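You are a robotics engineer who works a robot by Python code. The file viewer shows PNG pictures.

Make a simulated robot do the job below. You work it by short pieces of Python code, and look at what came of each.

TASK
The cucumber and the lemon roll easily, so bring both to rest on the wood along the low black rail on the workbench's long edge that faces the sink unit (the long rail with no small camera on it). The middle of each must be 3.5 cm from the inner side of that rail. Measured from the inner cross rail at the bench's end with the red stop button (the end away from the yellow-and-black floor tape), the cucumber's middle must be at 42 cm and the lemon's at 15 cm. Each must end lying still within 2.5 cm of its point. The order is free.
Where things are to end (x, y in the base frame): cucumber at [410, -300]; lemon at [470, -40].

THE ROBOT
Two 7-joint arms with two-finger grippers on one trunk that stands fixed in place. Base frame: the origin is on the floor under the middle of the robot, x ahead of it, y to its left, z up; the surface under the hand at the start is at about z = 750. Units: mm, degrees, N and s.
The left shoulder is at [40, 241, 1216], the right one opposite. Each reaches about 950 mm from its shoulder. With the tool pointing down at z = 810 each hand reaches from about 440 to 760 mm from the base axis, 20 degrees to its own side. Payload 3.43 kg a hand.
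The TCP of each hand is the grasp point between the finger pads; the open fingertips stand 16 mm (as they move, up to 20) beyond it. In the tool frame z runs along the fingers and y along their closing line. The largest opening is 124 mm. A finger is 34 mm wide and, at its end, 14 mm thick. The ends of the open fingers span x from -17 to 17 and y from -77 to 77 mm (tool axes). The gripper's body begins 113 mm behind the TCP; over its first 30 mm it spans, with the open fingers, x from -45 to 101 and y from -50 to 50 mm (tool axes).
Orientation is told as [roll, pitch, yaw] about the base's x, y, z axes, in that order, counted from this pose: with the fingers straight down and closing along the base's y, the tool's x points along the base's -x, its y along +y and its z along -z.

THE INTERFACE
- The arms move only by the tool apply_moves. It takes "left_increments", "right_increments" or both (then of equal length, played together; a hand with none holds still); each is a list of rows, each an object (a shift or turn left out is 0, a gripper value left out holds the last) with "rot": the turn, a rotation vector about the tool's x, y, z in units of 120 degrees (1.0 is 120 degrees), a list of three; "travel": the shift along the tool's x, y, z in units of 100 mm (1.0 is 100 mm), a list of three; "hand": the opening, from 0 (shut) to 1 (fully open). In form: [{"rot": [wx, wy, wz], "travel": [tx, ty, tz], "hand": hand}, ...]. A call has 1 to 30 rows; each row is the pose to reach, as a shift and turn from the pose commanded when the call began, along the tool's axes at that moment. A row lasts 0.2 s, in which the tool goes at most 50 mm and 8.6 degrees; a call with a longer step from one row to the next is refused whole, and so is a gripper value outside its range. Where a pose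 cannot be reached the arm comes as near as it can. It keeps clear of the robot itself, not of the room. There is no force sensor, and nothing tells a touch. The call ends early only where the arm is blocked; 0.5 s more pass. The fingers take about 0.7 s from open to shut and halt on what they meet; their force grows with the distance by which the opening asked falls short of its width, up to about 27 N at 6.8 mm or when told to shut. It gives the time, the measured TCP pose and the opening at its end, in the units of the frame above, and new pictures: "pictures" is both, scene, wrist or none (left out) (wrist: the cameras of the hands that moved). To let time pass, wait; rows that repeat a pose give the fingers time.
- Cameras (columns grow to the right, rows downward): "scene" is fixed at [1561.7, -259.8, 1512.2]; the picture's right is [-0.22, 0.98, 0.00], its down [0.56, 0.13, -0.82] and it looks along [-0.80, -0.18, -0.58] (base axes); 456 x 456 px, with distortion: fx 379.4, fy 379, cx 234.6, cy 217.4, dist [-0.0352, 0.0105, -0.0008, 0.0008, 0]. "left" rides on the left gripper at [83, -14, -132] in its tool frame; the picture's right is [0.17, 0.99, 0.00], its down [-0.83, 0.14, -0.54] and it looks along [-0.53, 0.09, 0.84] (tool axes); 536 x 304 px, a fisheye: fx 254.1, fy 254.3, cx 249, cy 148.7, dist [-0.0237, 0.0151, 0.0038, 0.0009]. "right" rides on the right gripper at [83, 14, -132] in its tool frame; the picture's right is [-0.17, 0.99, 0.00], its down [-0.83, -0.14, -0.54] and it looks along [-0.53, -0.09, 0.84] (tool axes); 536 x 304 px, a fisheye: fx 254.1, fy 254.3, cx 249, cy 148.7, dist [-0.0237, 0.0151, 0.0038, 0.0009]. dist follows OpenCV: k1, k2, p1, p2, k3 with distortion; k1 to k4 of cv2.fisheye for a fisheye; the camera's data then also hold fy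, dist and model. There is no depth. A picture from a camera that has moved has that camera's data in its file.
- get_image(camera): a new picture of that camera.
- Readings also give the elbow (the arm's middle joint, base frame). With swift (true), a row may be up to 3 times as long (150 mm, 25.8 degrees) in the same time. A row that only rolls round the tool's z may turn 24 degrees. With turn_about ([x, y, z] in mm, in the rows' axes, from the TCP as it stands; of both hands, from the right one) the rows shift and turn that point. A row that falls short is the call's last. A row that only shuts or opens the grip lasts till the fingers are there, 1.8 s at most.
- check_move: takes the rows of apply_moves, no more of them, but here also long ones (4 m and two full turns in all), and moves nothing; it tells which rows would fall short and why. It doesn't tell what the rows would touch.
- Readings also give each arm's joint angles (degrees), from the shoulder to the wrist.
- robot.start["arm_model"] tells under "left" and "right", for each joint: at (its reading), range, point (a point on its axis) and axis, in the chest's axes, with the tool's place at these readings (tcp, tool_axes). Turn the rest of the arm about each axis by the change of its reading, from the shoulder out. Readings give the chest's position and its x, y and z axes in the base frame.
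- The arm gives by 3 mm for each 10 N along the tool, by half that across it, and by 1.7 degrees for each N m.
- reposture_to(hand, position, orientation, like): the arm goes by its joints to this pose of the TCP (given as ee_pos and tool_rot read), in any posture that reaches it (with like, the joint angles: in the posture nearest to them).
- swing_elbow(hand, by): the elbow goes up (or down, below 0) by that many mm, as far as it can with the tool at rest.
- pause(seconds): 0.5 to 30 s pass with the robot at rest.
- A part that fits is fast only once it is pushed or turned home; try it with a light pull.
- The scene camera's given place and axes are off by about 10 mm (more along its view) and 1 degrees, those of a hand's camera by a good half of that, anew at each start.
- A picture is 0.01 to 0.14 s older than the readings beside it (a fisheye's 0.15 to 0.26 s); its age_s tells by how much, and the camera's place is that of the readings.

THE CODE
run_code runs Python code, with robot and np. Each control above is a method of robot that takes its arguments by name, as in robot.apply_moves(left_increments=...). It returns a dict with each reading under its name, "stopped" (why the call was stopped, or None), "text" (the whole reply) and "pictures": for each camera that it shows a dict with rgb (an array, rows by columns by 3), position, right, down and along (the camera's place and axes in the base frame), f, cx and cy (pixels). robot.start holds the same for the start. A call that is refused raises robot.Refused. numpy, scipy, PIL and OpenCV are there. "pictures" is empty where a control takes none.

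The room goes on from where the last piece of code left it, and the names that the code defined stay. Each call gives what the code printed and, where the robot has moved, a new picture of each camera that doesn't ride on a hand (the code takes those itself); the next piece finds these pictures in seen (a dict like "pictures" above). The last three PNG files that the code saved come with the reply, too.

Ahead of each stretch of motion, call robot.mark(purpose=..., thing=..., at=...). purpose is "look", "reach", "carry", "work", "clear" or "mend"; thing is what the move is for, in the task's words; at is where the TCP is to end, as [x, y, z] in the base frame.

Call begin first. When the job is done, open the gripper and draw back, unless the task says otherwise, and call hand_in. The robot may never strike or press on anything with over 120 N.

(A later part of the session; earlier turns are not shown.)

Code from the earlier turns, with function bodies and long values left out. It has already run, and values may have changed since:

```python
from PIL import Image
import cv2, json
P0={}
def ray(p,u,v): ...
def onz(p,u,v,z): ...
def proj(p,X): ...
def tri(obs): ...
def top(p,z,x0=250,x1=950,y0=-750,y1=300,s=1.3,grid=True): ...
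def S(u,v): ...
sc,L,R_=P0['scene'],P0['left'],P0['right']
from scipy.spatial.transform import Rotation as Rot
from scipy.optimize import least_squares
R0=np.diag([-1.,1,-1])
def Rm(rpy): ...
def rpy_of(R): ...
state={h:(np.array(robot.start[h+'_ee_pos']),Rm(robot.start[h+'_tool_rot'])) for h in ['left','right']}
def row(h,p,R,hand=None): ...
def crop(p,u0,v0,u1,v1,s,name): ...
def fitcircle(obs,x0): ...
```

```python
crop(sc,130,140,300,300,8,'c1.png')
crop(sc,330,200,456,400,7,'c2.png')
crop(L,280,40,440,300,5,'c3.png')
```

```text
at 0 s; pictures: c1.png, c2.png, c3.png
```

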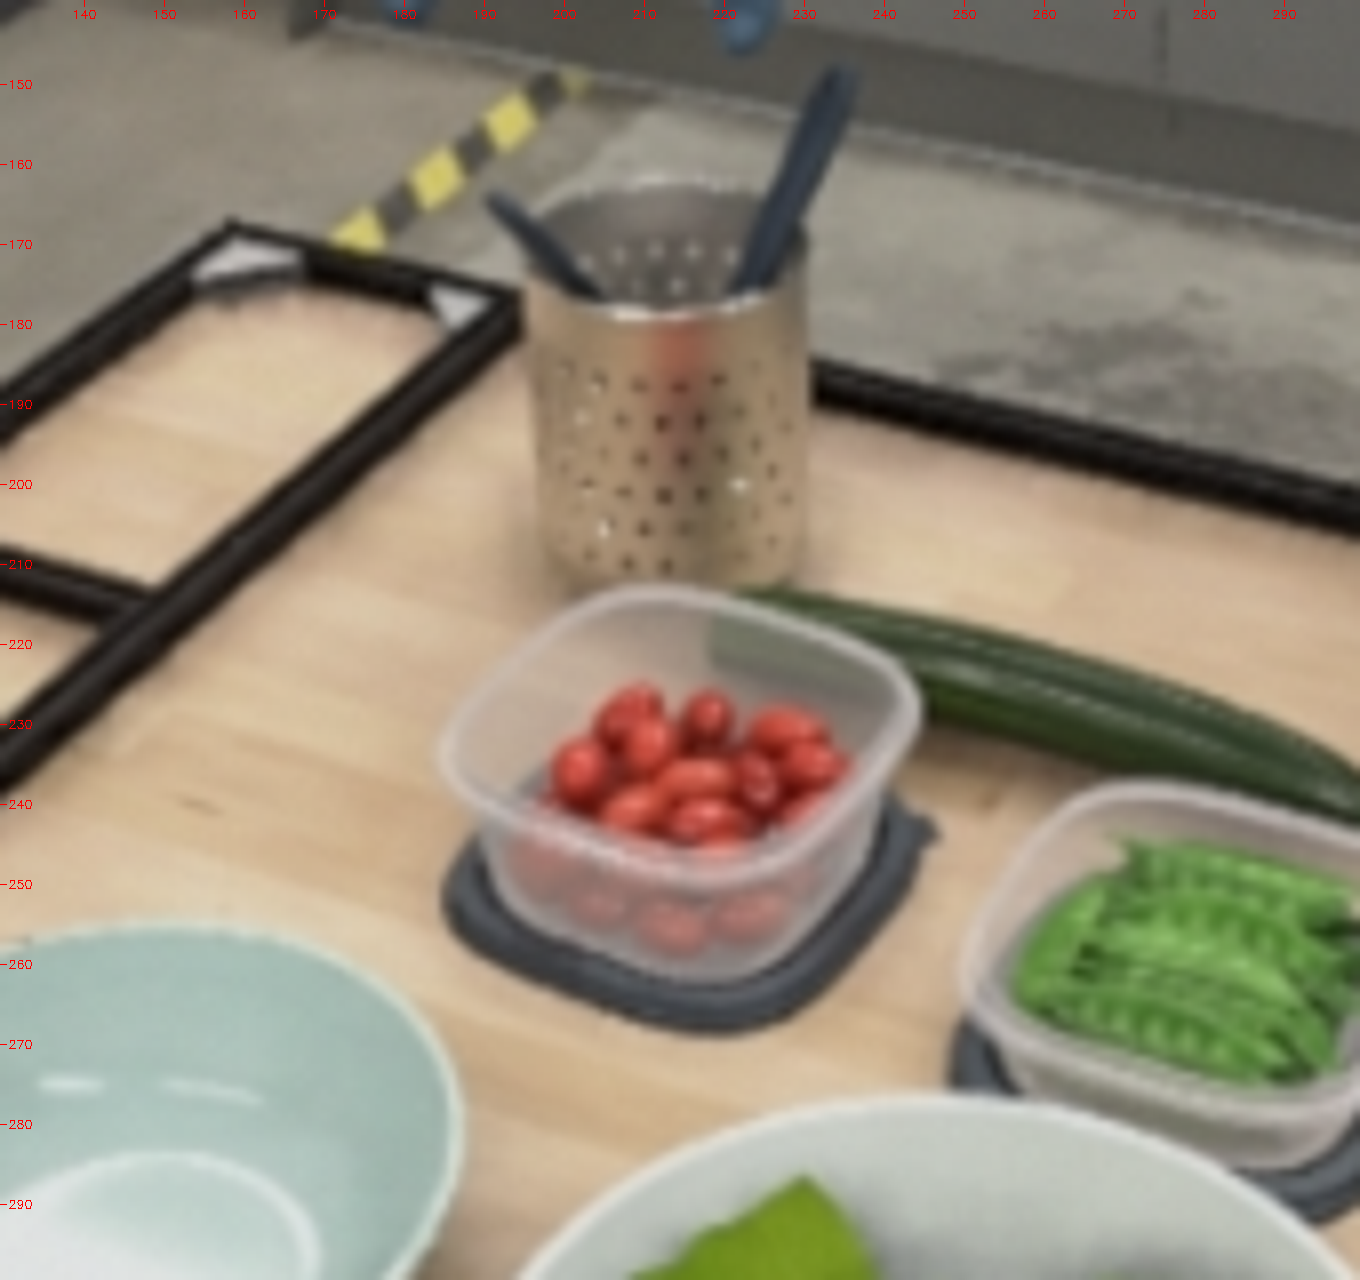

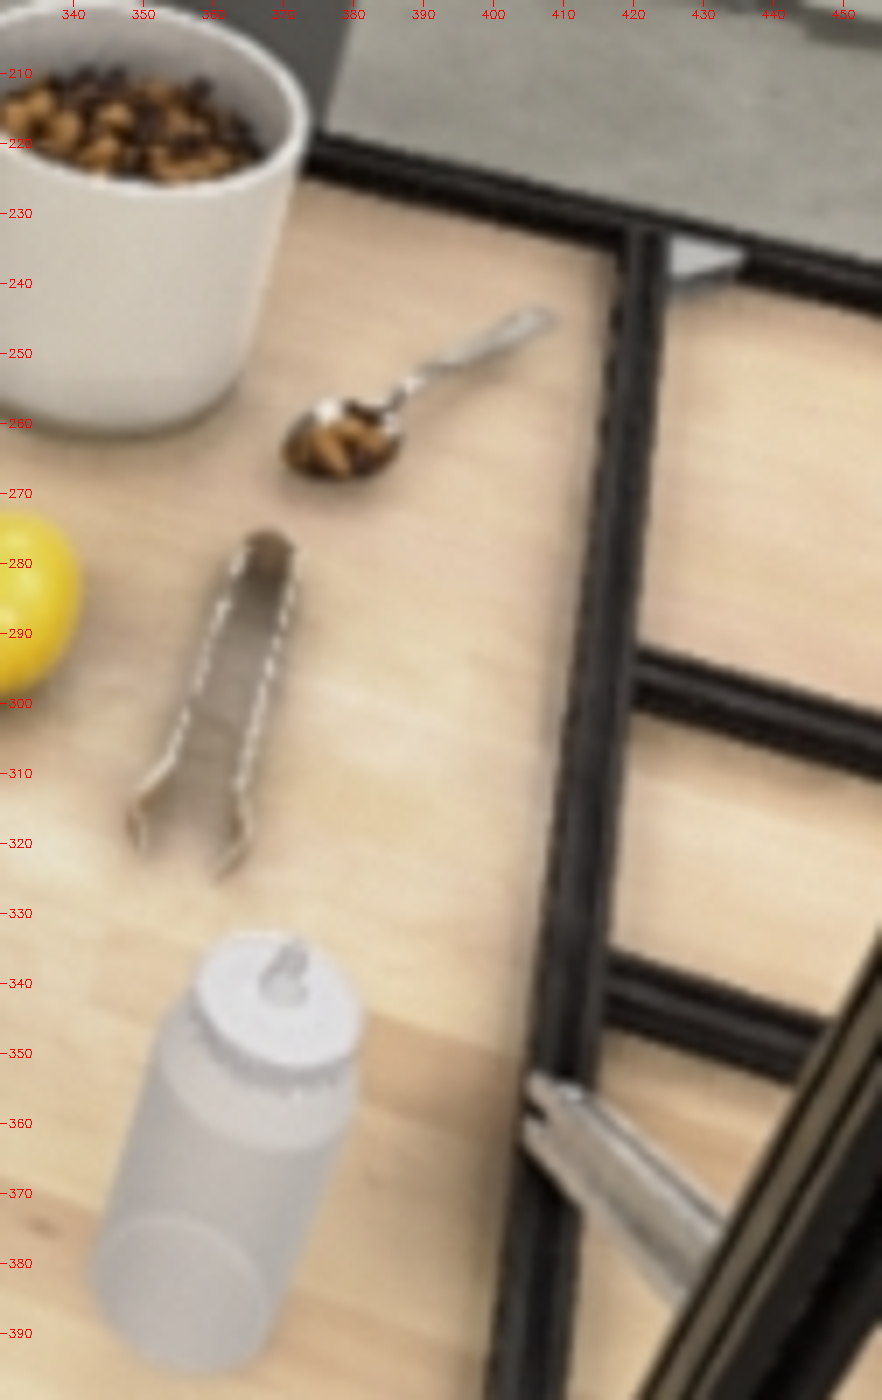

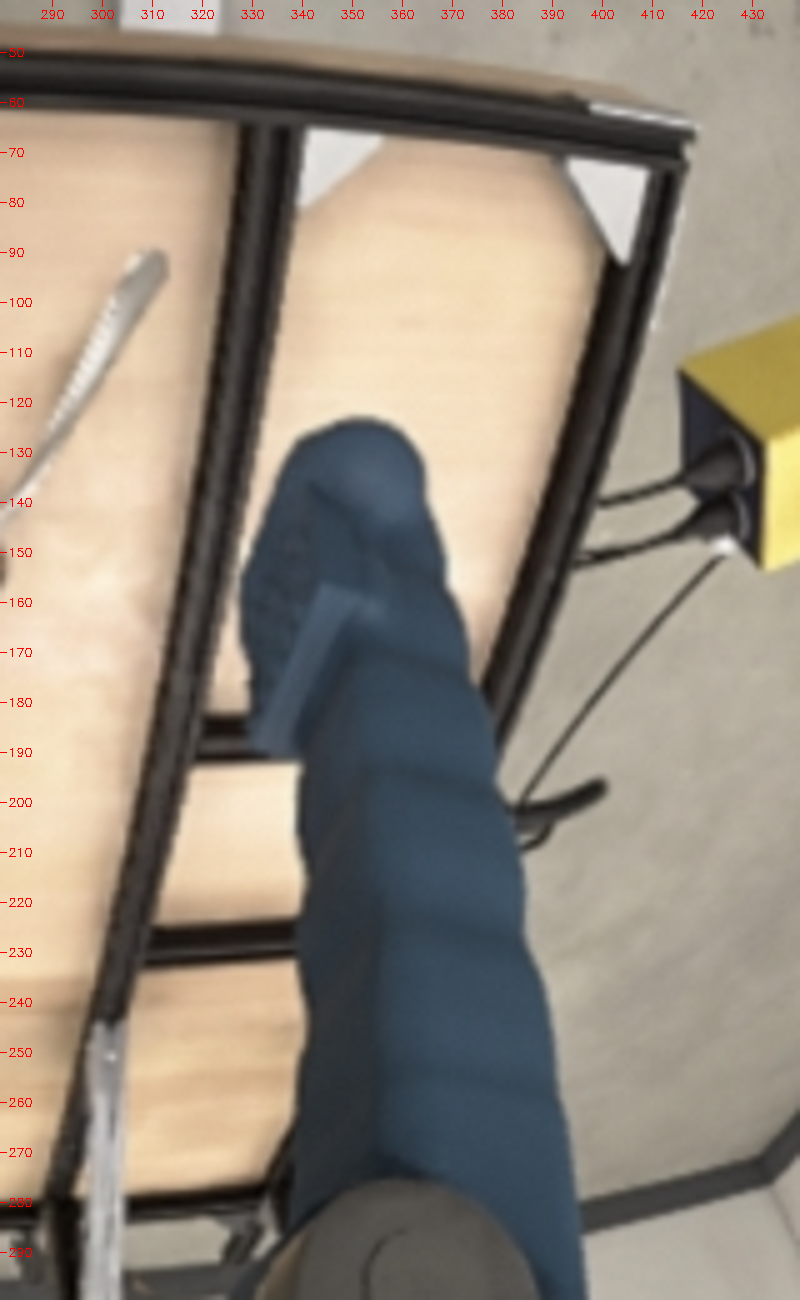

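```python
crop(R_,60,0,260,304,4,'c1.png')
crop(R_,260,60,480,304,5,'c2.png')
crop(L,0,80,240,304,5,'c3.png')
```

```text
at 0 s; pictures: c1.png, c2.png, c3.png
```

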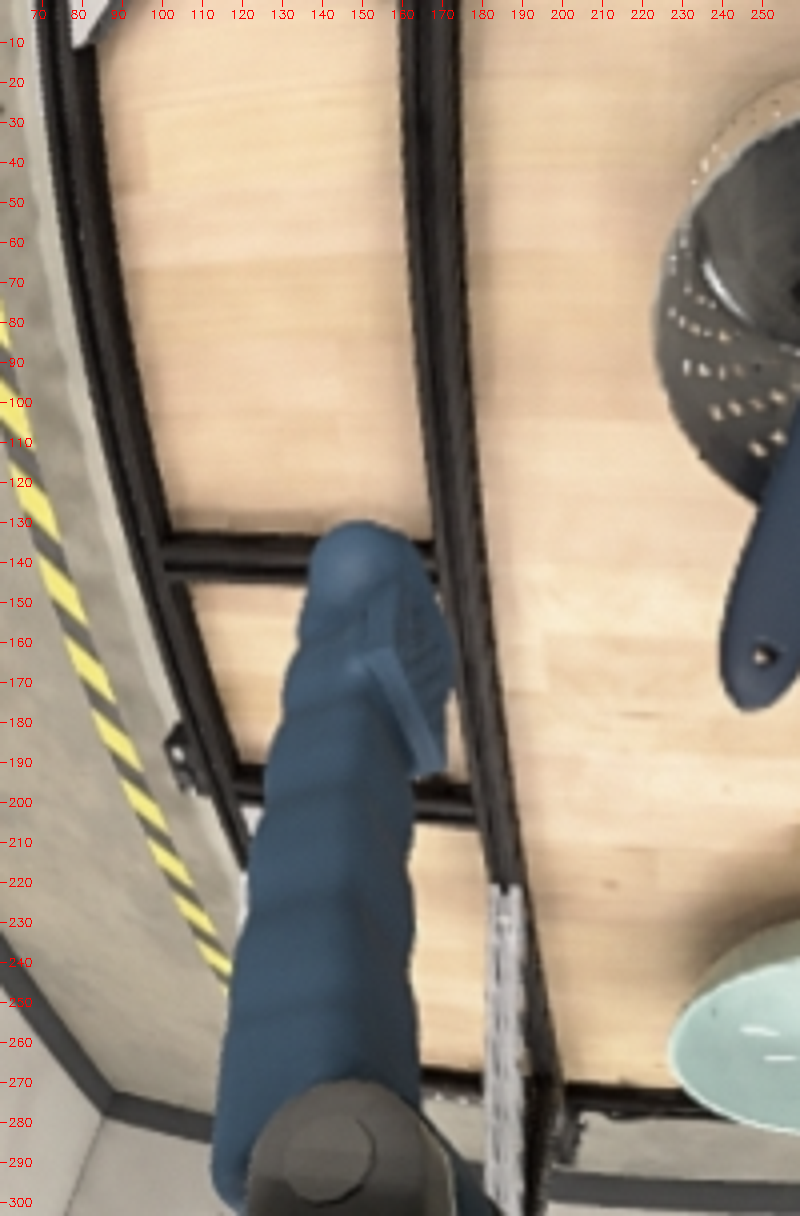

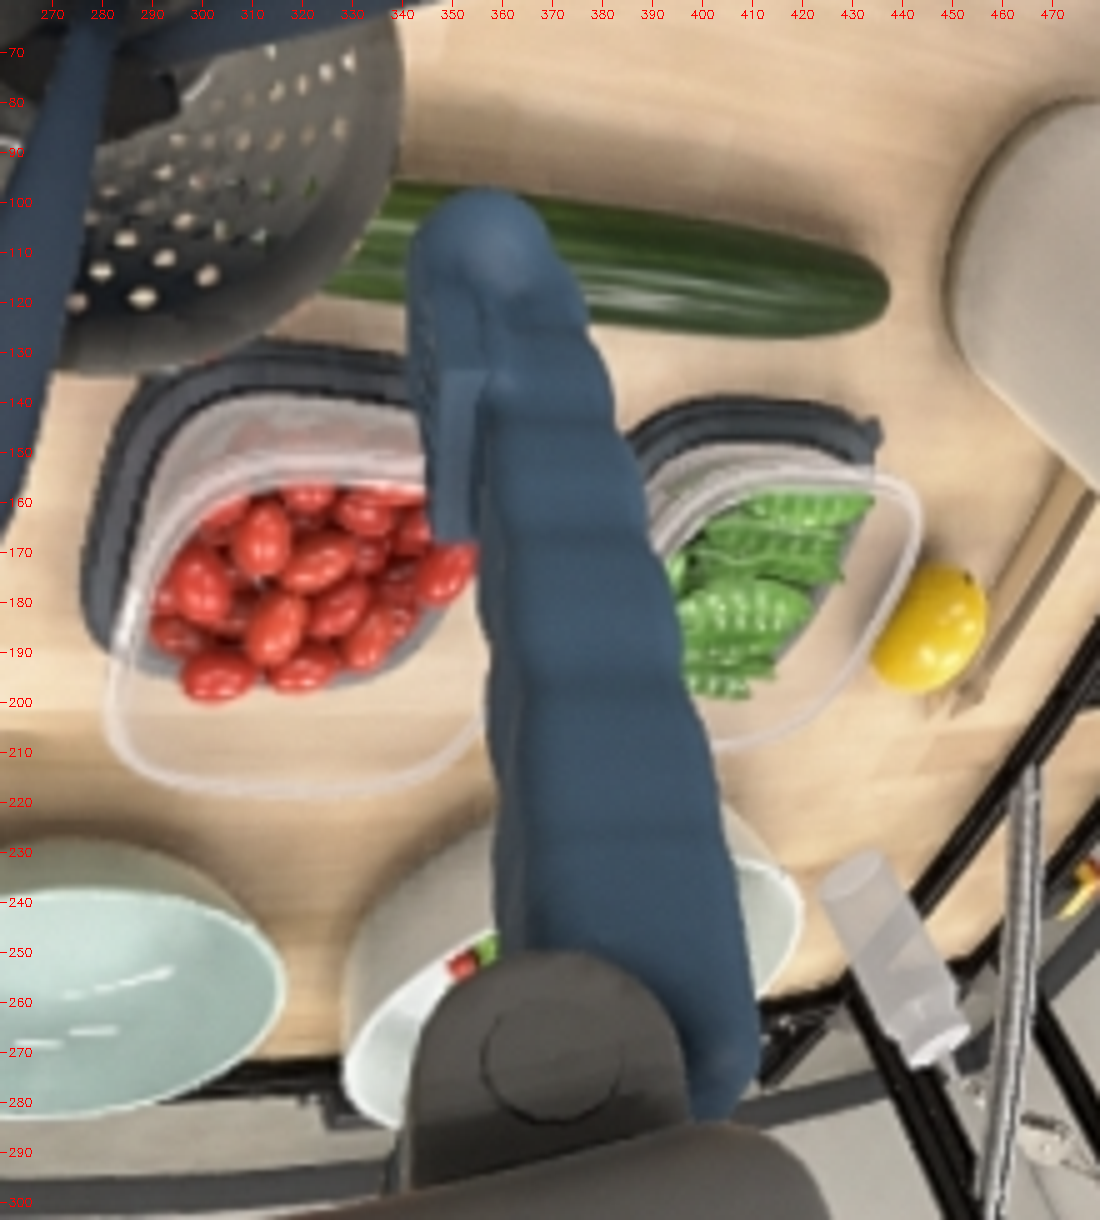

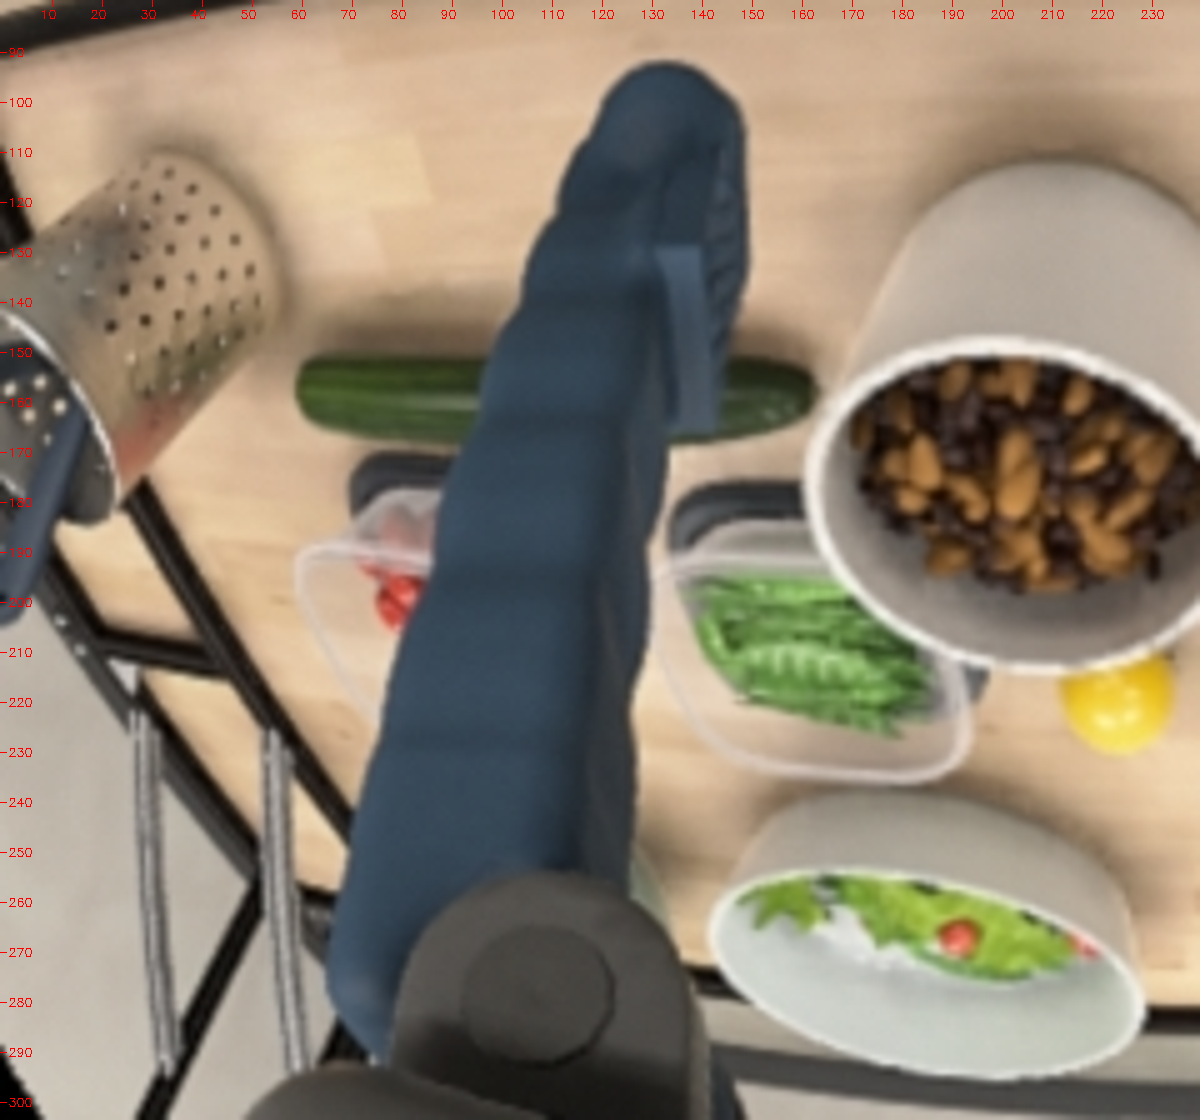

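```python
def adj(p,d):
    q=dict(p); Q=Rot.from_rotvec(d[3:6],degrees=True).as_matrix()
    q['position']=np.array(p['position'])+d[:3]
    for k in ['right','down','along']: q[k]=Q@np.array(p[k])
    return q
LM={
 'br0':{'scene':(425.4,233.2),'left':(340.5,65.1)},
 'br1':{'scene':(435.9,236.1),'left':(357.1,66.5)},
 'br2':{'scene':(424.9,239.8),'left':(339.3,81.1)},
 'spoon':{'scene':(407.8,244.2),'left':(311.1,89.9),'right':(522.4,78.3)},
 'spbowl':{'scene':(378.3,262.3),'left':(269.8,155.7)},
 'knot':{'scene':(155.4,239.9),'right':(212.3,220.5)},
 'tom':{'scene':S(737,1041),'left':(191.1,267.1),'right':(351.9,252.7)},
 'tab':{'scene':(310.8,263.3),'right':(434.9,144)},
 't1':{'scene':(349.8,321),'left':(252.6,232.6),'right':(445.1,203)},
 't2':{'scene':(360.8,324.8),'left':(262,232.6),'right':(450.1,202.4)},
 'lemon':{'scene':(329.8,285.5),'left':(223,218.9),'right':(445.4,185.4)},
 'hA':{'scene':(234.6,148.5),'right':S(1122,118)},
 'hB':{'scene':(190.8,164),'right':(246.5,176),'left':(0.5,203)},
 'cucP':{'scene':(302.3,240.8),'left':(162.5,157.7),'right':(437,118)},
 'cucM':{'scene':(217.6,219.5),'left':(59,157.5)},
}
known=[]
for h,uv in [('right',[S(541,425),S(671,434)]),('left',[S(1107,407),S(1256,441)])]:
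    p0,Rr=state[h]
    for sgn,q in zip([-1,1],uv): known.append((p0+Rr@np.array([0,sgn*69,12.]),q))
names=list(LM); cams=['scene','left','right']
X0=np.array([tri([(P0[c],*uv) for c,uv in LM[n].items()])[0] for n in names])
def f(x):
    C={c:adj(P0[c],x[6*i:6*i+6]) for i,c in enumerate(cams)}; X=x[18:].reshape(-1,3); r=[]
    for i,c in enumerate(cams):
        s=1 if c=='scene' else 0.55
        r+=list(x[6*i:6*i+3]/(7*s))+list(x[6*i+3:6*i+6]/(0.7*s))
    for n,Xi in zip(names,X):
        for c,uv in LM[n].items(): r+=list((proj(C[c],Xi)[0]-uv)/0.7)
    for Xk,uv in known: r+=list((proj(C['scene'],Xk)[0]-uv)/1.0)
    return np.array(r)
sol=least_squares(f,np.r_[np.zeros(18),X0.ravel()],loss='soft_l1')
print(sol.x[:18].reshape(3,6).round(2)); 
DC={c:sol.x[6*i:6*i+6] for i,c in enumerate(cams)}
C={c:adj(P0[c],DC[c]) for c in cams}
for n,Xi in zip(names,sol.x[18:].reshape(-1,3)): print(n,Xi.round(1),[ (proj(C[c],Xi)[0]-uv).round(1).tolist() for c,uv in LM[n].items()])
print([(proj(C['scene'],Xk)[0]-uv).round(1) for Xk,uv in known])
for c in cams: Image.fromarray(top(C[c],766)).save('top_'+c+'.png')
```

```text
[[-8.26 -0.7   0.24 -0.33  0.09 -0.37]
 [ 1.25  1.45  0.39 -0.02  0.29 -0.04]
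 [ 0.3  -1.06 -6.28  0.2  -0.13  0.45]]
br0 [464.4 136.1 760.6] [[-0.3, 0.0], [0.2, 0.0]]
br1 [471.7 168.8 759.5] [[0.2, -0.0], [-0.1, -0.0]]
br2 [496.  131.4 757. ] [[0.3, -0.0], [-0.2, -0.0]]
spoon [510.9  78.6 741.3] [[-0.4, 0.1], [0.2, 0.2], [0.2, -0.3]]
spbowl [633.7 -25.4 752.6] [[-0.1, -0.0], [0.1, 0.0]]
knot [ 729.8 -733.5  798.6] [[-13.8, -0.4], [0.6, -0.3]]
tom [1013.4 -356.9  760. ] [[-0.1, 0.3], [-1.4, -0.4], [13.8, 0.3]]
tab [ 665.2 -221.9  740.7] [[0.1, -0.1], [-0.1, 0.0]]
t1 [ 876.4 -114.2  751.2] [[0.2, -0.2], [0.0, 0.0], [-0.4, -0.0]]
t2 [883.  -88.4 750.4] [[-0.2, -0.1], [0.3, -0.1], [-0.0, 0.1]]
lemon [ 780.  -168.2  771.6] [[0.1, -0.3], [0.2, -0.7], [-0.3, 0.7]]
hA [ 389.4 -516.3  965.8] [[0.2, -0.1], [-0.0, 0.0]]
hB [ 506.8 -627.2  949.1] [[2.8, 1.3], [-0.1, -0.0], [-0.5, 0.4]]
cucP [ 585.4 -252.2  759.7] [[0.9, 0.2], [-0.3, 0.3], [-0.2, -0.2]]
cucM [ 522.  -550.7  759.7] [[-0.5, -0.9], [0.8, -0.1]]
[array([2.1, 0.3]), array([-1. ,  0.6]), array([1.3, 0.2]), array([-1.9, -0.6])]
at 0 s; pictures: top_scene.png, top_left.png, top_right.png
```

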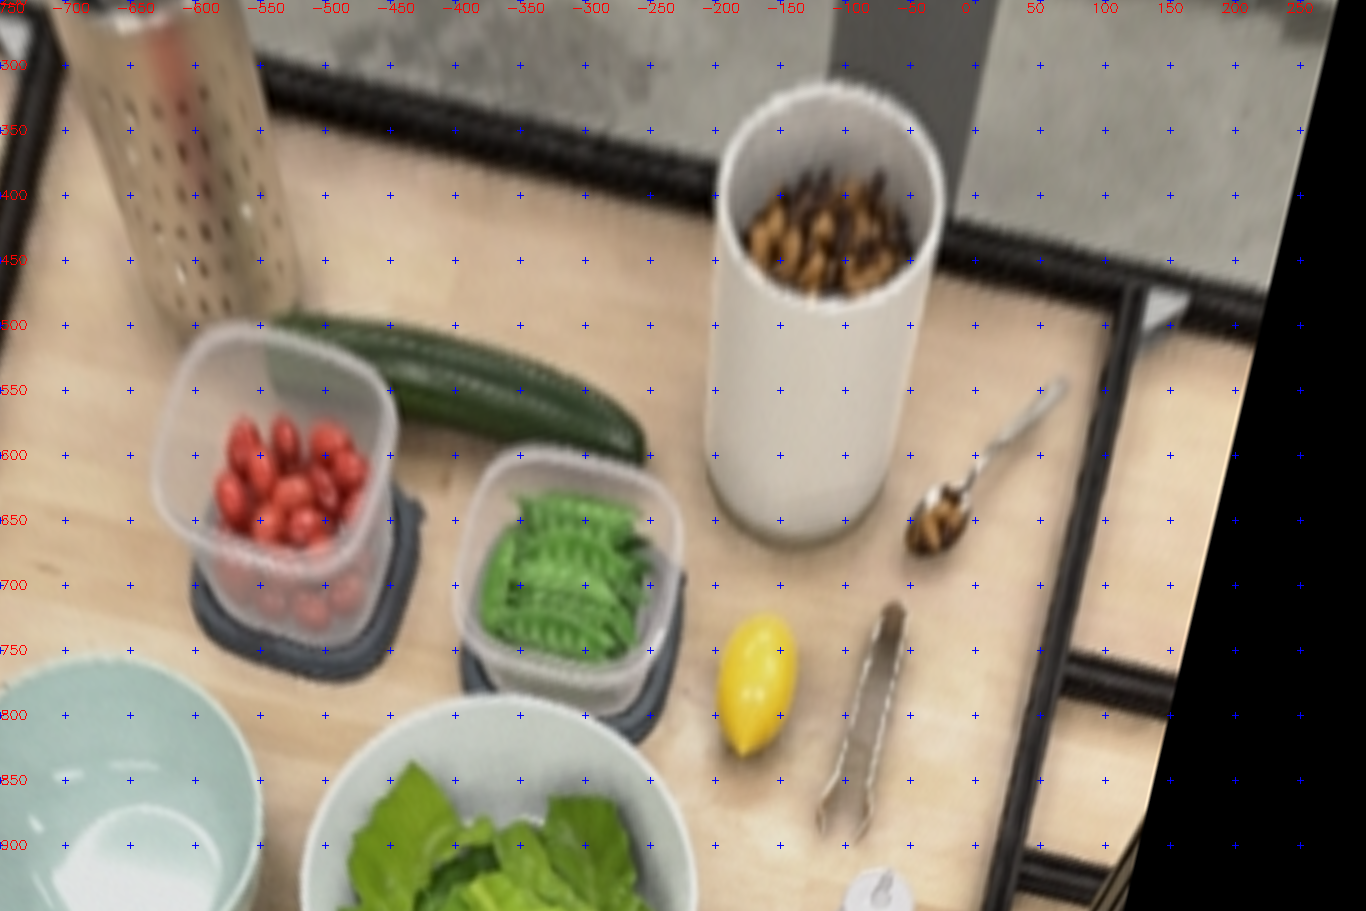

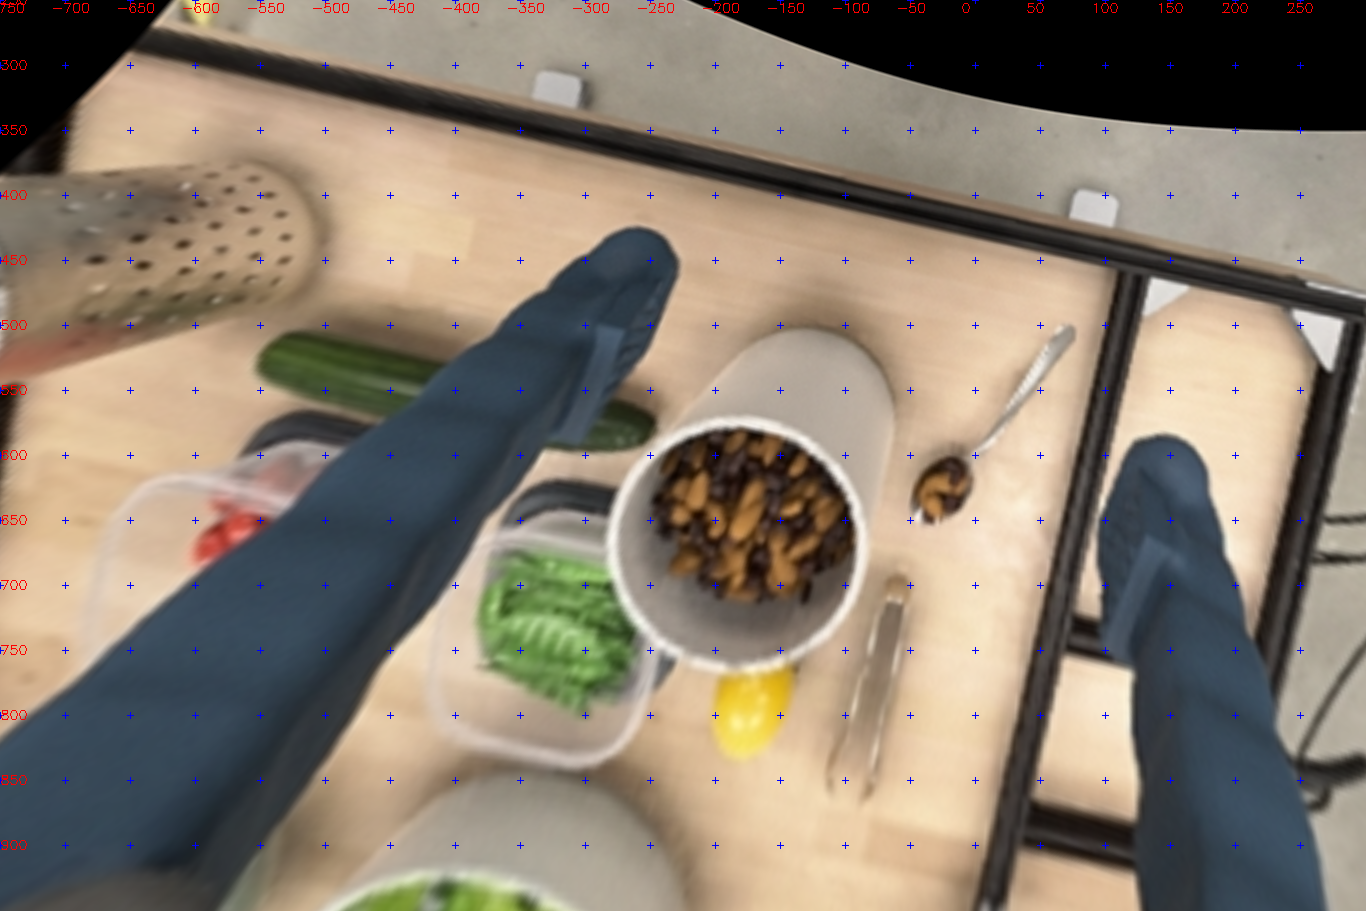

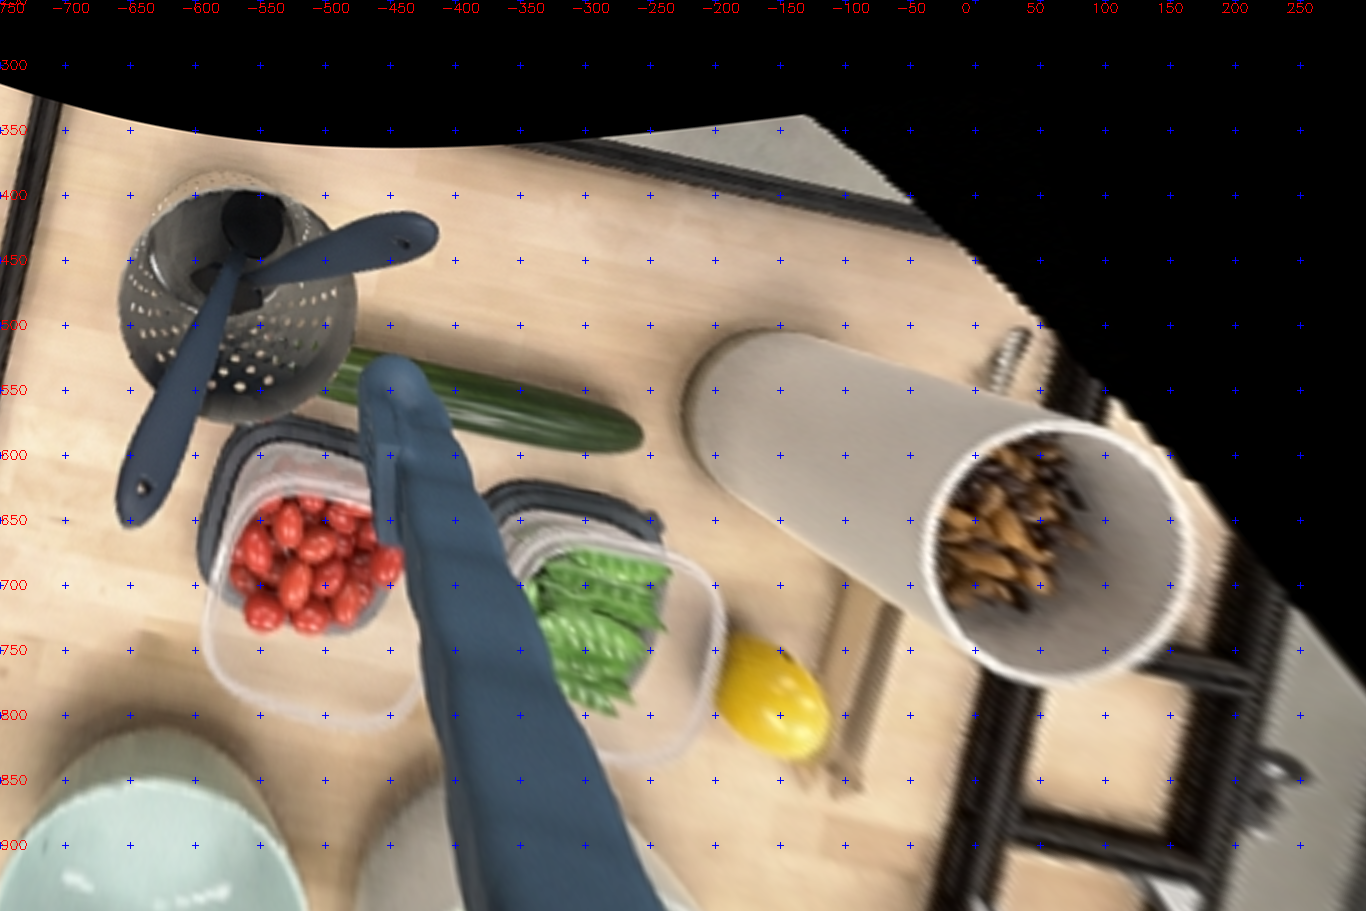

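```python
for k in ['knot','tom','hB']: LM.pop(k,None)
names=list(LM)
X0=np.array([tri([(P0[c],*uv) for c,uv in LM[n].items()])[0] for n in names])
sol=least_squares(f,np.r_[np.zeros(18),X0.ravel()],loss='soft_l1')
print(sol.x[:18].reshape(3,6).round(2)); 
DC={c:sol.x[6*i:6*i+6] for i,c in enumerate(cams)}
C={c:adj(P0[c],DC[c]) for c in cams}
for n,Xi in zip(names,sol.x[18:].reshape(-1,3)): print(n,Xi.round(1))
sc,L,R_=C['scene'],C['left'],C['right']
print('pot',fitcircle([(sc,966,632),(sc,1121,650),(sc,1040,599),(sc,1050,685),(sc,990,668),(sc,1100,675),(L,484,525),(L,745,555),(L,600,443),(L,630,642),(L,530,605),(L,700,480),(R_,1460,470),(R_,1595,345),(R_,1490,505),(R_,1560,314)],[585,-135,900,72]))
print('holder',fitcircle([(sc,585,512),(sc,696,512),(sc,640,486),(sc,640,539),(R_,672,250),(R_,1023,240),(R_,850,403),(R_,850,72)],[440,-585,900,55]))
print('bowl',fitcircle([(sc,560,970),(sc,929,985),(sc,745,831),(sc,745,1122),(L,427,800),(L,687,850),(L,530,762),(L,600,886),(R_,986,825),(R_,1261,725)],[950,-360,850,135]))
print('yellow box ray',ray(L,*S(1320,385)),ray(L,*S(1575,660)))
AM=robot.start['arm_model']; chest=np.array(robot.start['chest position'])
def fk(h,q,full=False):
    m=AM[h]; T=np.eye(4); pts=[]; axs=[]
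    for i in range(7):
        a=np.array(m['axis'][i]);a=a/np.linalg.norm(a);p=np.array(m['point'][i])
        pts.append(T[:3,:3]@p+T[:3,3]+chest); axs.append(T[:3,:3]@a)
        Q=Rot.from_rotvec(a*np.radians(q[i]-m['at'][i])).as_matrix()
        M=np.eye(4);M[:3,:3]=Q;M[:3,3]=p-Q@p;T=T@M
    P=T[:3,:3]@np.array(m['tcp'])+T[:3,3]+chest; Rr=T[:3,:3]@np.array(m['tool_axes']).T
    return (P,Rr,np.array(pts),np.array(axs)) if full else (P,Rr)
def ik(h,p,Rt,q0,w=0.02):
    rg=np.array(AM[h]['range']); q0=np.clip(q0,rg[:,0]+.01,rg[:,1]-.01)
    def g(q):
        P,Rr=fk(h,q); return np.r_[P-p,Rot.from_matrix(Rt.T@Rr).as_rotvec(degrees=True)*4,(q-q0)*w]
    r=least_squares(g,q0,bounds=(rg[:,0],rg[:,1])); return r.x,np.linalg.norm(r.fun[:3]),np.linalg.norm(r.fun[3:6])/4
def Rtilt(yaw,tilt,side=0):
    # tilt: fingers lean outward (away from the robot) about the closing line
    return Rot.from_euler('z',yaw-180,degrees=True).as_matrix()@Rot.from_euler('x',side,degrees=True).as_matrix()@Rot.from_euler('y',-tilt,degrees=True).as_matrix()@Rm([0,0,180])
q=np.array(AM['right']['at'])
qc,e1,e2=ik('right',np.array([553,-402,768]),Rm([0,0,78]),q); print(qc.round(),e1,e2)
qp,e1,e2=ik('right',np.array([415,-300,768]),Rm([0,0,78]),qc); print(qp.round(),e1,e2)
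for yaw in [168,175]:
  for t in [15,18,20,22,25,28]:
    ql,e1,e2=ik('right',np.array([780,-168,772]),Rtilt(yaw,t),qp+np.array([0,0,0,0,0,0,-70])); print(yaw,t,ql.round(),round(e1,1),round(e2,1),fk('right',ql,True)[2][3:].round().tolist())
```

```text
[[-6.53  0.12 -2.07 -0.28  0.21 -0.37]
 [ 1.63  0.23 -0.85  0.26 -0.05  0.02]
 [-0.77 -1.87 -0.08  0.06 -0.03  0.26]]
br0 [466.7 136.6 762.5]
br1 [474.  169.3 761.4]
br2 [498.3 132.1 758.9]
spoon [512.8  79.5 743.4]
spbowl [635.9 -24.2 754.2]
tab [ 667.6 -220.8  741.8]
t1 [ 879.4 -113.3  753. ]
t2 [886.  -87.5 752.3]
lemon [ 782.9 -167.1  773. ]
hA [ 389.4 -514.7  965.7]
cucP [ 587.6 -250.4  760.4]
cucM [ 524.3 -548.1  759.3]
pot (array([ 580.6, -133.9,  879.9,   72.7]), array([ 1.6,  2. ,  5.2,  2.4,  4.5, -1.5, -0.8,  0.5, -2.2, -0.8, -4. ,
       -2.7, -1.1,  0.1, -1.9, -1.3]))
holder (array([ 438.5, -580.5,  900.6,   61.7]), array([ 1.7,  1.7,  3.3,  2.6, -2.2, -1.9, -2.5, -2.9]))
bowl (array([ 983.7, -353.2,  821.2,  138.3]), array([ 4.9, -1.3,  2.9, -0.4, -4.1,  2.6, -1. , -2.3, -1.2, -0.2]))
yellow box ray (array([ 334.42894682,   -4.37196695, 1192.349317  ]), array([ 0.4698245 ,  0.60134631, -0.64625657])) (array([ 334.42894682,   -4.37196695, 1192.349317  ]), array([ 0.60393145,  0.75873395, -0.24410978]))
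[ 67. -22.  87.  80.  81.  97.  13.] 0.003639138008121635 0.0022396738345533346
[105. -23. 147. 114.  86.  46.   2.] 6.292583979267096 1.6772682818220144
168 15 [ 74. -12. 109.  10.  49.  64.  -2.] 6.5 1.5 [[389.0, -196.0, 1108.0], [492.0, -163.0, 1083.0], [706.0, -157.0, 1009.0], [721.0, -159.0, 956.0]]
168 18 [ 74. -12. 109.  11.  49.  62.  -1.] 1.0 0.2 [[388.0, -191.0, 1107.0], [491.0, -158.0, 1081.0], [704.0, -153.0, 1005.0], [721.0, -156.0, 953.0]]
168 20 [ 76. -18. 112.  24.  53.  56.  -6.] 0.1 0.0 [[385.0, -155.0, 1119.0], [489.0, -134.0, 1088.0], [698.0, -151.0, 1002.0], [716.0, -155.0, 951.0]]
168 22 [ 77. -21. 113.  30.  56.  51.  -8.] 0.1 0.0 [[381.0, -136.0, 1127.0], [486.0, -120.0, 1092.0], [690.0, -149.0, 999.0], [710.0, -153.0, 948.0]]
168 25 [ 81. -23. 124.  37.  52.  42.  -8.] 0.0 0.0 [[380.0, -121.0, 1143.0], [484.0, -111.0, 1103.0], [679.0, -147.0, 994.0], [701.0, -151.0, 944.0]]
168 28 [ 85. -23. 136.  43.  45.  32.  -6.] 0.0 0.0 [[383.0, -117.0, 1161.0], [484.0, -110.0, 1116.0], [667.0, -144.0, 988.0], [693.0, -150.0, 940.0]]
175 15 [ 74. -11. 111.  10.  50.  64. -10.] 5.4 1.2 [[389.0, -200.0, 1108.0], [493.0, -168.0, 1083.0], [707.0, -164.0, 1009.0], [722.0, -165.0, 956.0]]
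175 18 [ 75. -14. 112.  16.  52.  60. -12.] 0.2 0.0 [[388.0, -182.0, 1113.0], [493.0, -156.0, 1085.0], [704.0, -162.0, 1005.0], [721.0, -163.0, 953.0]]
175 20 [ 77. -18. 115.  27.  55.  54. -17.] 0.1 0.0 [[386.0, -153.0, 1125.0], [491.0, -136.0, 1093.0], [696.0, -161.0, 1002.0], [715.0, -162.0, 951.0]]
175 22 [ 79. -21. 117.  33.  58.  49. -20.] 0.0 0.0 [[383.0, -136.0, 1133.0], [488.0, -125.0, 1097.0], [688.0, -160.0, 999.0], [709.0, -162.0, 948.0]]
175 25 [ 81. -23. 123.  40.  60.  42. -22.] 0.0 0.0 [[381.0, -121.0, 1145.0], [484.0, -115.0, 1104.0], [677.0, -159.0, 994.0], [700.0, -161.0, 944.0]]
175 28 [ 85. -23. 134.  45.  57.  33. -23.] 0.0 0.0 [[383.0, -118.0, 1163.0], [484.0, -115.0, 1116.0], [665.0, -158.0, 988.0], [691.0, -160.0, 940.0]]
at 0 s; pictures: none, as the robot has not moved
```

```python
from scipy.spatial.transform import Slerp, RotationSpline
from scipy.interpolate import PchipInterpolator, CubicSpline
LP=np.array([400,240,1070.]); LR=Rm([0,0,0])
seq=[([520,-470,1005],Rm([0,0,50])),([556,-399,900],Rm([0,0,78])),([556,-399,768],Rm([0,0,78])),([550,-380,910],Rm([0,0,78])),([418,-300,880],Rm([0,0,78])),([418,-300,768],Rm([0,0,78])),([430,-300,900],Rm([0,0,85])),
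([600,-270,950],Rtilt(130,12)),([730,-170,920],Rtilt(170,22)),([783,-167,774],Rtilt(170,22)),([750,-160,930],Rtilt(170,22)),([600,-90,950],Rtilt(170,22)),([474,-40,920],Rtilt(168,22)),([474,-40,774],Rtilt(168,22)),([440,-35,900],Rtilt(168,22))]
rr=[row('right',p,R) for p,R in seq]
ll=[row('left',LP,LR) for _ in seq]
r=robot.check_move(right_increments=rr,left_increments=ll); print(r['text']); print(r.keys())
```

```text
right hand would fall short: row 5, 6, 7, 8, 9, 10, 11, 12, 13, 14, 15 (row 5: the arm would meet the robot's body; short by 59.0 mm and 0.0 degrees; no clear posture reaches the last pose from here; it does with the tool turned by [7.0, -12.0, 4.0] degrees about the base axes)
dict_keys(['stopped', 'text', 'right hand would fall short', 'pictures'])
at 0 s; pictures: scene
```

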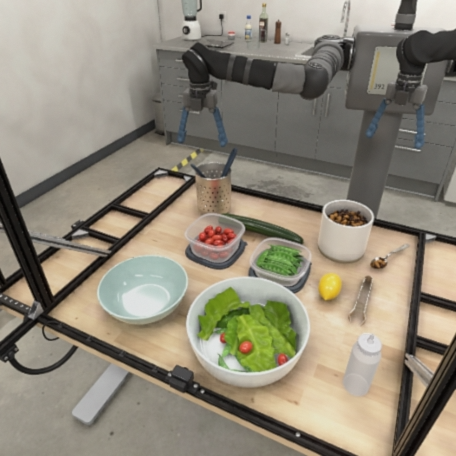

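```python
rng=np.random.default_rng(0)
rg=np.array(AM['right']['range'])
def sols(p,R,n=60):
    out=[]
    for i in range(n):
        q0=rng.uniform(rg[:,0],rg[:,1]); q0[0]=rng.uniform(40,150); q0[1]=rng.uniform(-10,70); q0[2]=rng.uniform(-147,-30)
        q,e1,e2=ik('right',np.array(p,float),R,q0,w=0.003)
        if e1<1 and e2<0.5: out.append(q)
    return sorted(out,key=lambda q:(q[5]>0,q[2]))
for nm,p,R in [('cg',[556,-399,768],Rm([0,0,78])),('cp',[418,-300,768],Rm([0,0,78])),('lg',[783,-167,774],Rtilt(170,22)),('lp',[474,-40,774],Rtilt(168,22))]:
    print(nm)
    ss=sols(p,R,40)
    for q in ss[::max(1,len(ss)//12)]: print('  ',q.round(),fk('right',q,True)[2][3].round())
```

```text
cg
   [ 101.   42. -147.   80.  126.  -51.  -40.] [ 326. -471. 1244.]
   [ 101.   42. -147.   80.  126.  -51.  -40.] [ 326. -471. 1244.]
   [  81.   52. -110.   80.  110.  -73.  -29.] [ 283. -513. 1168.]
   [ 65.  54. -85.  80. 103. -87. -25.] [ 261. -517. 1118.]
   [  33.   37.  -24.   80.   87. -124.  -22.] [ 227. -450.  979.]
   [ 101.   42. -147.   80.  -81.   51.  113.] [ 326. -471. 1244.]
   [ 101.   42. -147.   80.  -81.   51.  113.] [ 326. -471. 1244.]
   [ 101.   42. -147.   80.  -81.   51.  113.] [ 326. -471. 1244.]
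   [ 101.   42. -147.   80.  -81.   51.  113.] [ 326. -471. 1244.]
   [ 101.   42. -147.   80.  -81.   51.  113.] [ 325. -471. 1244.]
   [  81.   53. -109.   80. -112.   74.  110.] [ 282. -513. 1166.]
   [ 30.  30. -12.  80. 164. 133.  59.] [ 228. -415.  952.]
   [ 30.  30. -12.  80. 164. 133.  59.] [ 228. -415.  952.]
   [ 31.   8.  16.  80. 120. 145.  26.] [ 251. -298.  921.]
cp
   [ 105.   47. -147.  114.   92.  -51.    2.] [ 301. -497. 1257.]
   [  98.   52. -137.  114.   92.  -60.    3.] [ 282. -518. 1227.]
   [  80.   59. -113.  114.   92.  -75.    3.] [ 247. -541. 1169.]
   [  71.   61. -102.  114.   92.  -81.    4.] [ 233. -545. 1144.]
   [ 62.  61. -90. 114.  92. -87.   4.] [ 220. -547. 1120.]
   [ 55.  61. -82. 114.  92. -91.   4.] [ 211. -546. 1104.]
   [ 52.  61. -78. 114.  92. -93.   4.] [ 206. -545. 1095.]
   [  17.  -23.   30.  114.   34. -154.  -53.] [ 168. -112.  896.]
   [ 105.   47. -147.  114. -115.   51.  155.] [ 301. -496. 1257.]
   [ 105.   47. -147.  114. -115.   51.  155.] [ 301. -496. 1257.]
   [  76.   60. -107.  114. -132.   79.  139.] [ 239. -544. 1156.]
   [  70.   61. -101.  114. -135.   82.  137.] [ 232. -545. 1142.]
   [  50.   61.  -75.  114. -145.   95.  127.] [ 203. -544. 1088.]
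   [  27.   53.  -45.  114. -161.  113.  111.] [ 167. -521. 1016.]
   [ 11.  35. -18. 114. 164. 142.  77.] [ 130. -443.  923.]
   [ 11.  35. -18. 114. 164. 142.  77.] [ 130. -443.  923.]
lg
   [  80.    4. -125.   29.  116.  -54. -124.] [ 399. -240. 1133.]
   [  74.    6.  -99.   29.   93.  -62. -122.] [ 392. -250. 1110.]
   [  68.    6.  -74.   29.   73.  -70. -123.] [ 384. -248. 1086.]
   [  68.    6.  -74.   29.   73.  -70. -123.] [ 384. -248. 1086.]
   [  62.    3.  -48.   29.   52.  -75. -127.] [ 375. -235. 1065.]
   [  60.   -0.  -31.   29.   38.  -78. -131.] [ 371. -222. 1055.]
   [  83.    0. -147.   29.  -67.   48.   25.] [ 402. -224. 1148.]
   [  83.    0. -147.   29.  -67.   48.   25.] [ 402. -224. 1148.]
   [  83.    0. -147.   29.  -67.   48.   25.] [ 402. -224. 1148.]
   [  83.    0. -147.   29.  -67.   48.   25.] [ 402. -224. 1148.]
   [  69.    6.  -78.   29. -142.   69.   20.] [ 386. -249. 1089.]
   [  64.    4.  -54.   29. -164.   74.   13.] [ 378. -240. 1070.]
   [ 59.  -3. -19.  29. 164.  78.   2.] [ 368. -211. 1051.]
   [ 59.  -3. -19.  29. 164.  78.   2.] [ 368. -211. 1051.]
   [ 58.  -7.  -3.  29. 150.  78.  -3.] [ 365. -195. 1049.]
lp
   [ 105.   -4. -146.  108.   75.  -53.  -27.] [ 399. -195. 1286.]
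   [  91.   11. -129.  108.   76.  -76.  -34.] [ 405. -285. 1205.]
   [  85.   15. -121.  108.   76.  -84.  -36.] [ 399. -309. 1170.]
   [   8.   -9.  -30.  108.   27. -128.  -99.] [ 118. -169.  864.]
   [ 106.   -5. -147.  108. -133.   52.  126.] [ 398. -191. 1289.]
   [ 102.    0. -142.  108. -136.   59.  119.] [ 404. -223. 1267.]
   [  98.    5. -136.  108. -140.   66.  113.] [ 407. -251. 1242.]
   [  93.    9. -131.  108. -144.   73.  107.] [ 407. -275. 1217.]
   [  88.   13. -124.  108. -150.   81.   99.] [ 402. -301. 1183.]
   [  80.   18. -115.  108. -158.   90.   89.] [ 390. -325. 1140.]
   [  73.   20. -107.  108. -164.   97.   81.] [ 377. -338. 1105.]
   [  73.   20. -107.  108. -164.   97.   81.] [ 377. -338. 1105.]
   [ 44.  21. -74. 108. 164. 122.  44.] [ 293. -341.  968.]
   [ 44.  21. -74. 108. 164. 122.  44.] [ 293. -341.  968.]
   [ 44.  21. -74. 108. 164. 122.  44.] [ 293. -341.  968.]
   [ 35.  17. -63. 108. 152. 128.  31.] [ 257. -322.  930.]
   [ 25.  11. -51. 108. 138. 133.  15.] [ 210. -285.  893.]
   [ 11.  -4. -34. 108. 119. 131.  -6.] [ 137. -199.  864.]
at 0 s; pictures: none, as the robot has not moved
```

```python
qs=np.array(AM['right']['at'])
def simlin(qa,qb,show=False):
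    Pa=fk('right',qa)[0];Pb=fk('right',qb)[0];dev=0;zmin=1e9;out=[]
    for t in np.linspace(0,1,21):
        P,Rr,pts,_=fk('right',qa+(qb-qa)*t,True)
        s=np.clip((P-Pa)@(Pb-Pa)/((Pb-Pa)@(Pb-Pa)+1e-9),0,1);dev=max(dev,np.linalg.norm(P-Pa-s*(Pb-Pa)));zmin=min(zmin,P[2])
        if show and round(t*20)%2==0: print(round(t,2),P.round(),Rr[:,2].round(2),pts[3].round(),pts[5].round())
    return round(dev),round(zmin)
for nm,p,R in [('cuc',[556,-399,1000],Rm([0,0,78])),('lem',[740,-170,950],Rtilt(170,22))]:
    ss=sols(p,R,50)
    for q in ss[::max(1,len(ss)//14)]: print(nm,q.round(),fk('right',q,True)[2][3].round(),simlin(qs,q))
```

```text
cuc [ 129.   47. -147.   90.  140.  -79.  -32.] [ 259. -498. 1362.] (938, 1000)
cuc [ 129.   47. -147.   90.  140.  -79.  -32.] [ 259. -498. 1362.] (938, 1000)
cuc [ 113.   57. -119.   90.  132.  -97.  -20.] [ 253. -531. 1290.] (895, 1000)
cuc [ 105.   59. -107.   90.  130. -104.  -15.] [ 252. -537. 1263.] (870, 1000)
cuc [  89.   59.  -84.   90.  129. -117.   -8.] [ 254. -539. 1216.] (814, 1000)
cuc [  78.   58.  -68.   90.  128. -127.   -3.] [ 257. -535. 1182.] (771, 1000)
cuc [  68.  -17.   53.   90.    8. -164.  -63.] [ 379. -156. 1100.] (412, 1000)
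cuc [  72.  -20.   59.   90.   -9. -150.  -77.] [ 382. -142. 1120.] (393, 1000)
cuc [  72.  -20.   59.   90.  -10. -150.  -78.] [ 382. -141. 1122.] (391, 1000)
cuc [  79.  -23.   70.   90.  -30. -134.  -92.] [ 385. -125. 1160.] (364, 1000)
cuc [ 129.   47. -147.   90.  -84.   79.  103.] [ 259. -498. 1362.] (796, 1000)
cuc [ 129.   47. -147.   90.  -84.   79.  103.] [ 259. -498. 1362.] (796, 1000)
cuc [ 113.   57. -119.   90. -107.   97.  101.] [ 253. -531. 1291.] (735, 1000)
cuc [  93.   59.  -89.   90. -126.  114.   95.] [ 253. -540. 1227.] (667, 1000)
cuc [ 68. -17.  53.  90.  40. 164. -32.] [ 379. -156. 1100.] (12, 1000)
lem [ 111.   13. -140.   68.  124.  -55. -109.] [ 387. -304. 1320.] (896, 950)
lem [  96.   23. -108.   68.  104.  -77.  -99.] [ 389. -353. 1243.] (838, 950)
lem [  93.   23. -103.   68.  101.  -80.  -99.] [ 389. -357. 1230.] (826, 950)
lem [  92.   23. -101.   68.  100.  -82.  -98.] [ 389. -358. 1224.] (821, 950)
lem [ 79.  23. -77.  67.  90. -97. -97.] [ 384. -357. 1159.] (757, 950)
lem [  75.   22.  -69.   67.   86. -102.  -97.] [ 382. -350. 1137.] (733, 950)
lem [  62.   12.  -39.   67.   69. -119. -102.] [ 371. -300. 1066.] (638, 950)
lem [ 113.   10. -147.   67.  -75.   50.   41.] [ 386. -286. 1334.] (853, 950)
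lem [ 113.   10. -146.   67.  -77.   51.   41.] [ 386. -289. 1332.] (850, 950)
lem [ 103.   19. -123.   67. -105.   67.   41.] [ 389. -337. 1280.] (793, 950)
lem [ 101.   20. -119.   67. -109.   69.   40.] [ 390. -342. 1271.] (784, 950)
lem [  98.   22. -112.   67. -116.   75.   38.] [ 390. -350. 1252.] (764, 950)
lem [  95.   23. -107.   67. -120.   78.   37.] [ 389. -354. 1240.] (752, 950)
lem [  93.   23. -102.   67. -125.   81.   35.] [ 389. -357. 1227.] (740, 950)
lem [  89.   24.  -95.   67. -132.   85.   33.] [ 388. -360. 1208.] (721, 950)
lem [  86.   24.  -89.   67. -138.   89.   30.] [ 387. -361. 1191.] (704, 950)
lem [  84.   24.  -85.   67. -141.   92.   28.] [ 386. -360. 1182.] (694, 950)
lem [  73.   21.  -65.   67. -161.  104.   17.] [ 381. -347. 1129.] (642, 950)
lem [ 60.  11. -35.  67. 164. 121.  -6.] [ 369. -291. 1058.] (303, 950)
lem [ 56. -22.  20.  67. 108. 117. -39.] [ 343. -116. 1049.] (122, 950)
at 0 s; pictures: none, as the robot has not moved
```

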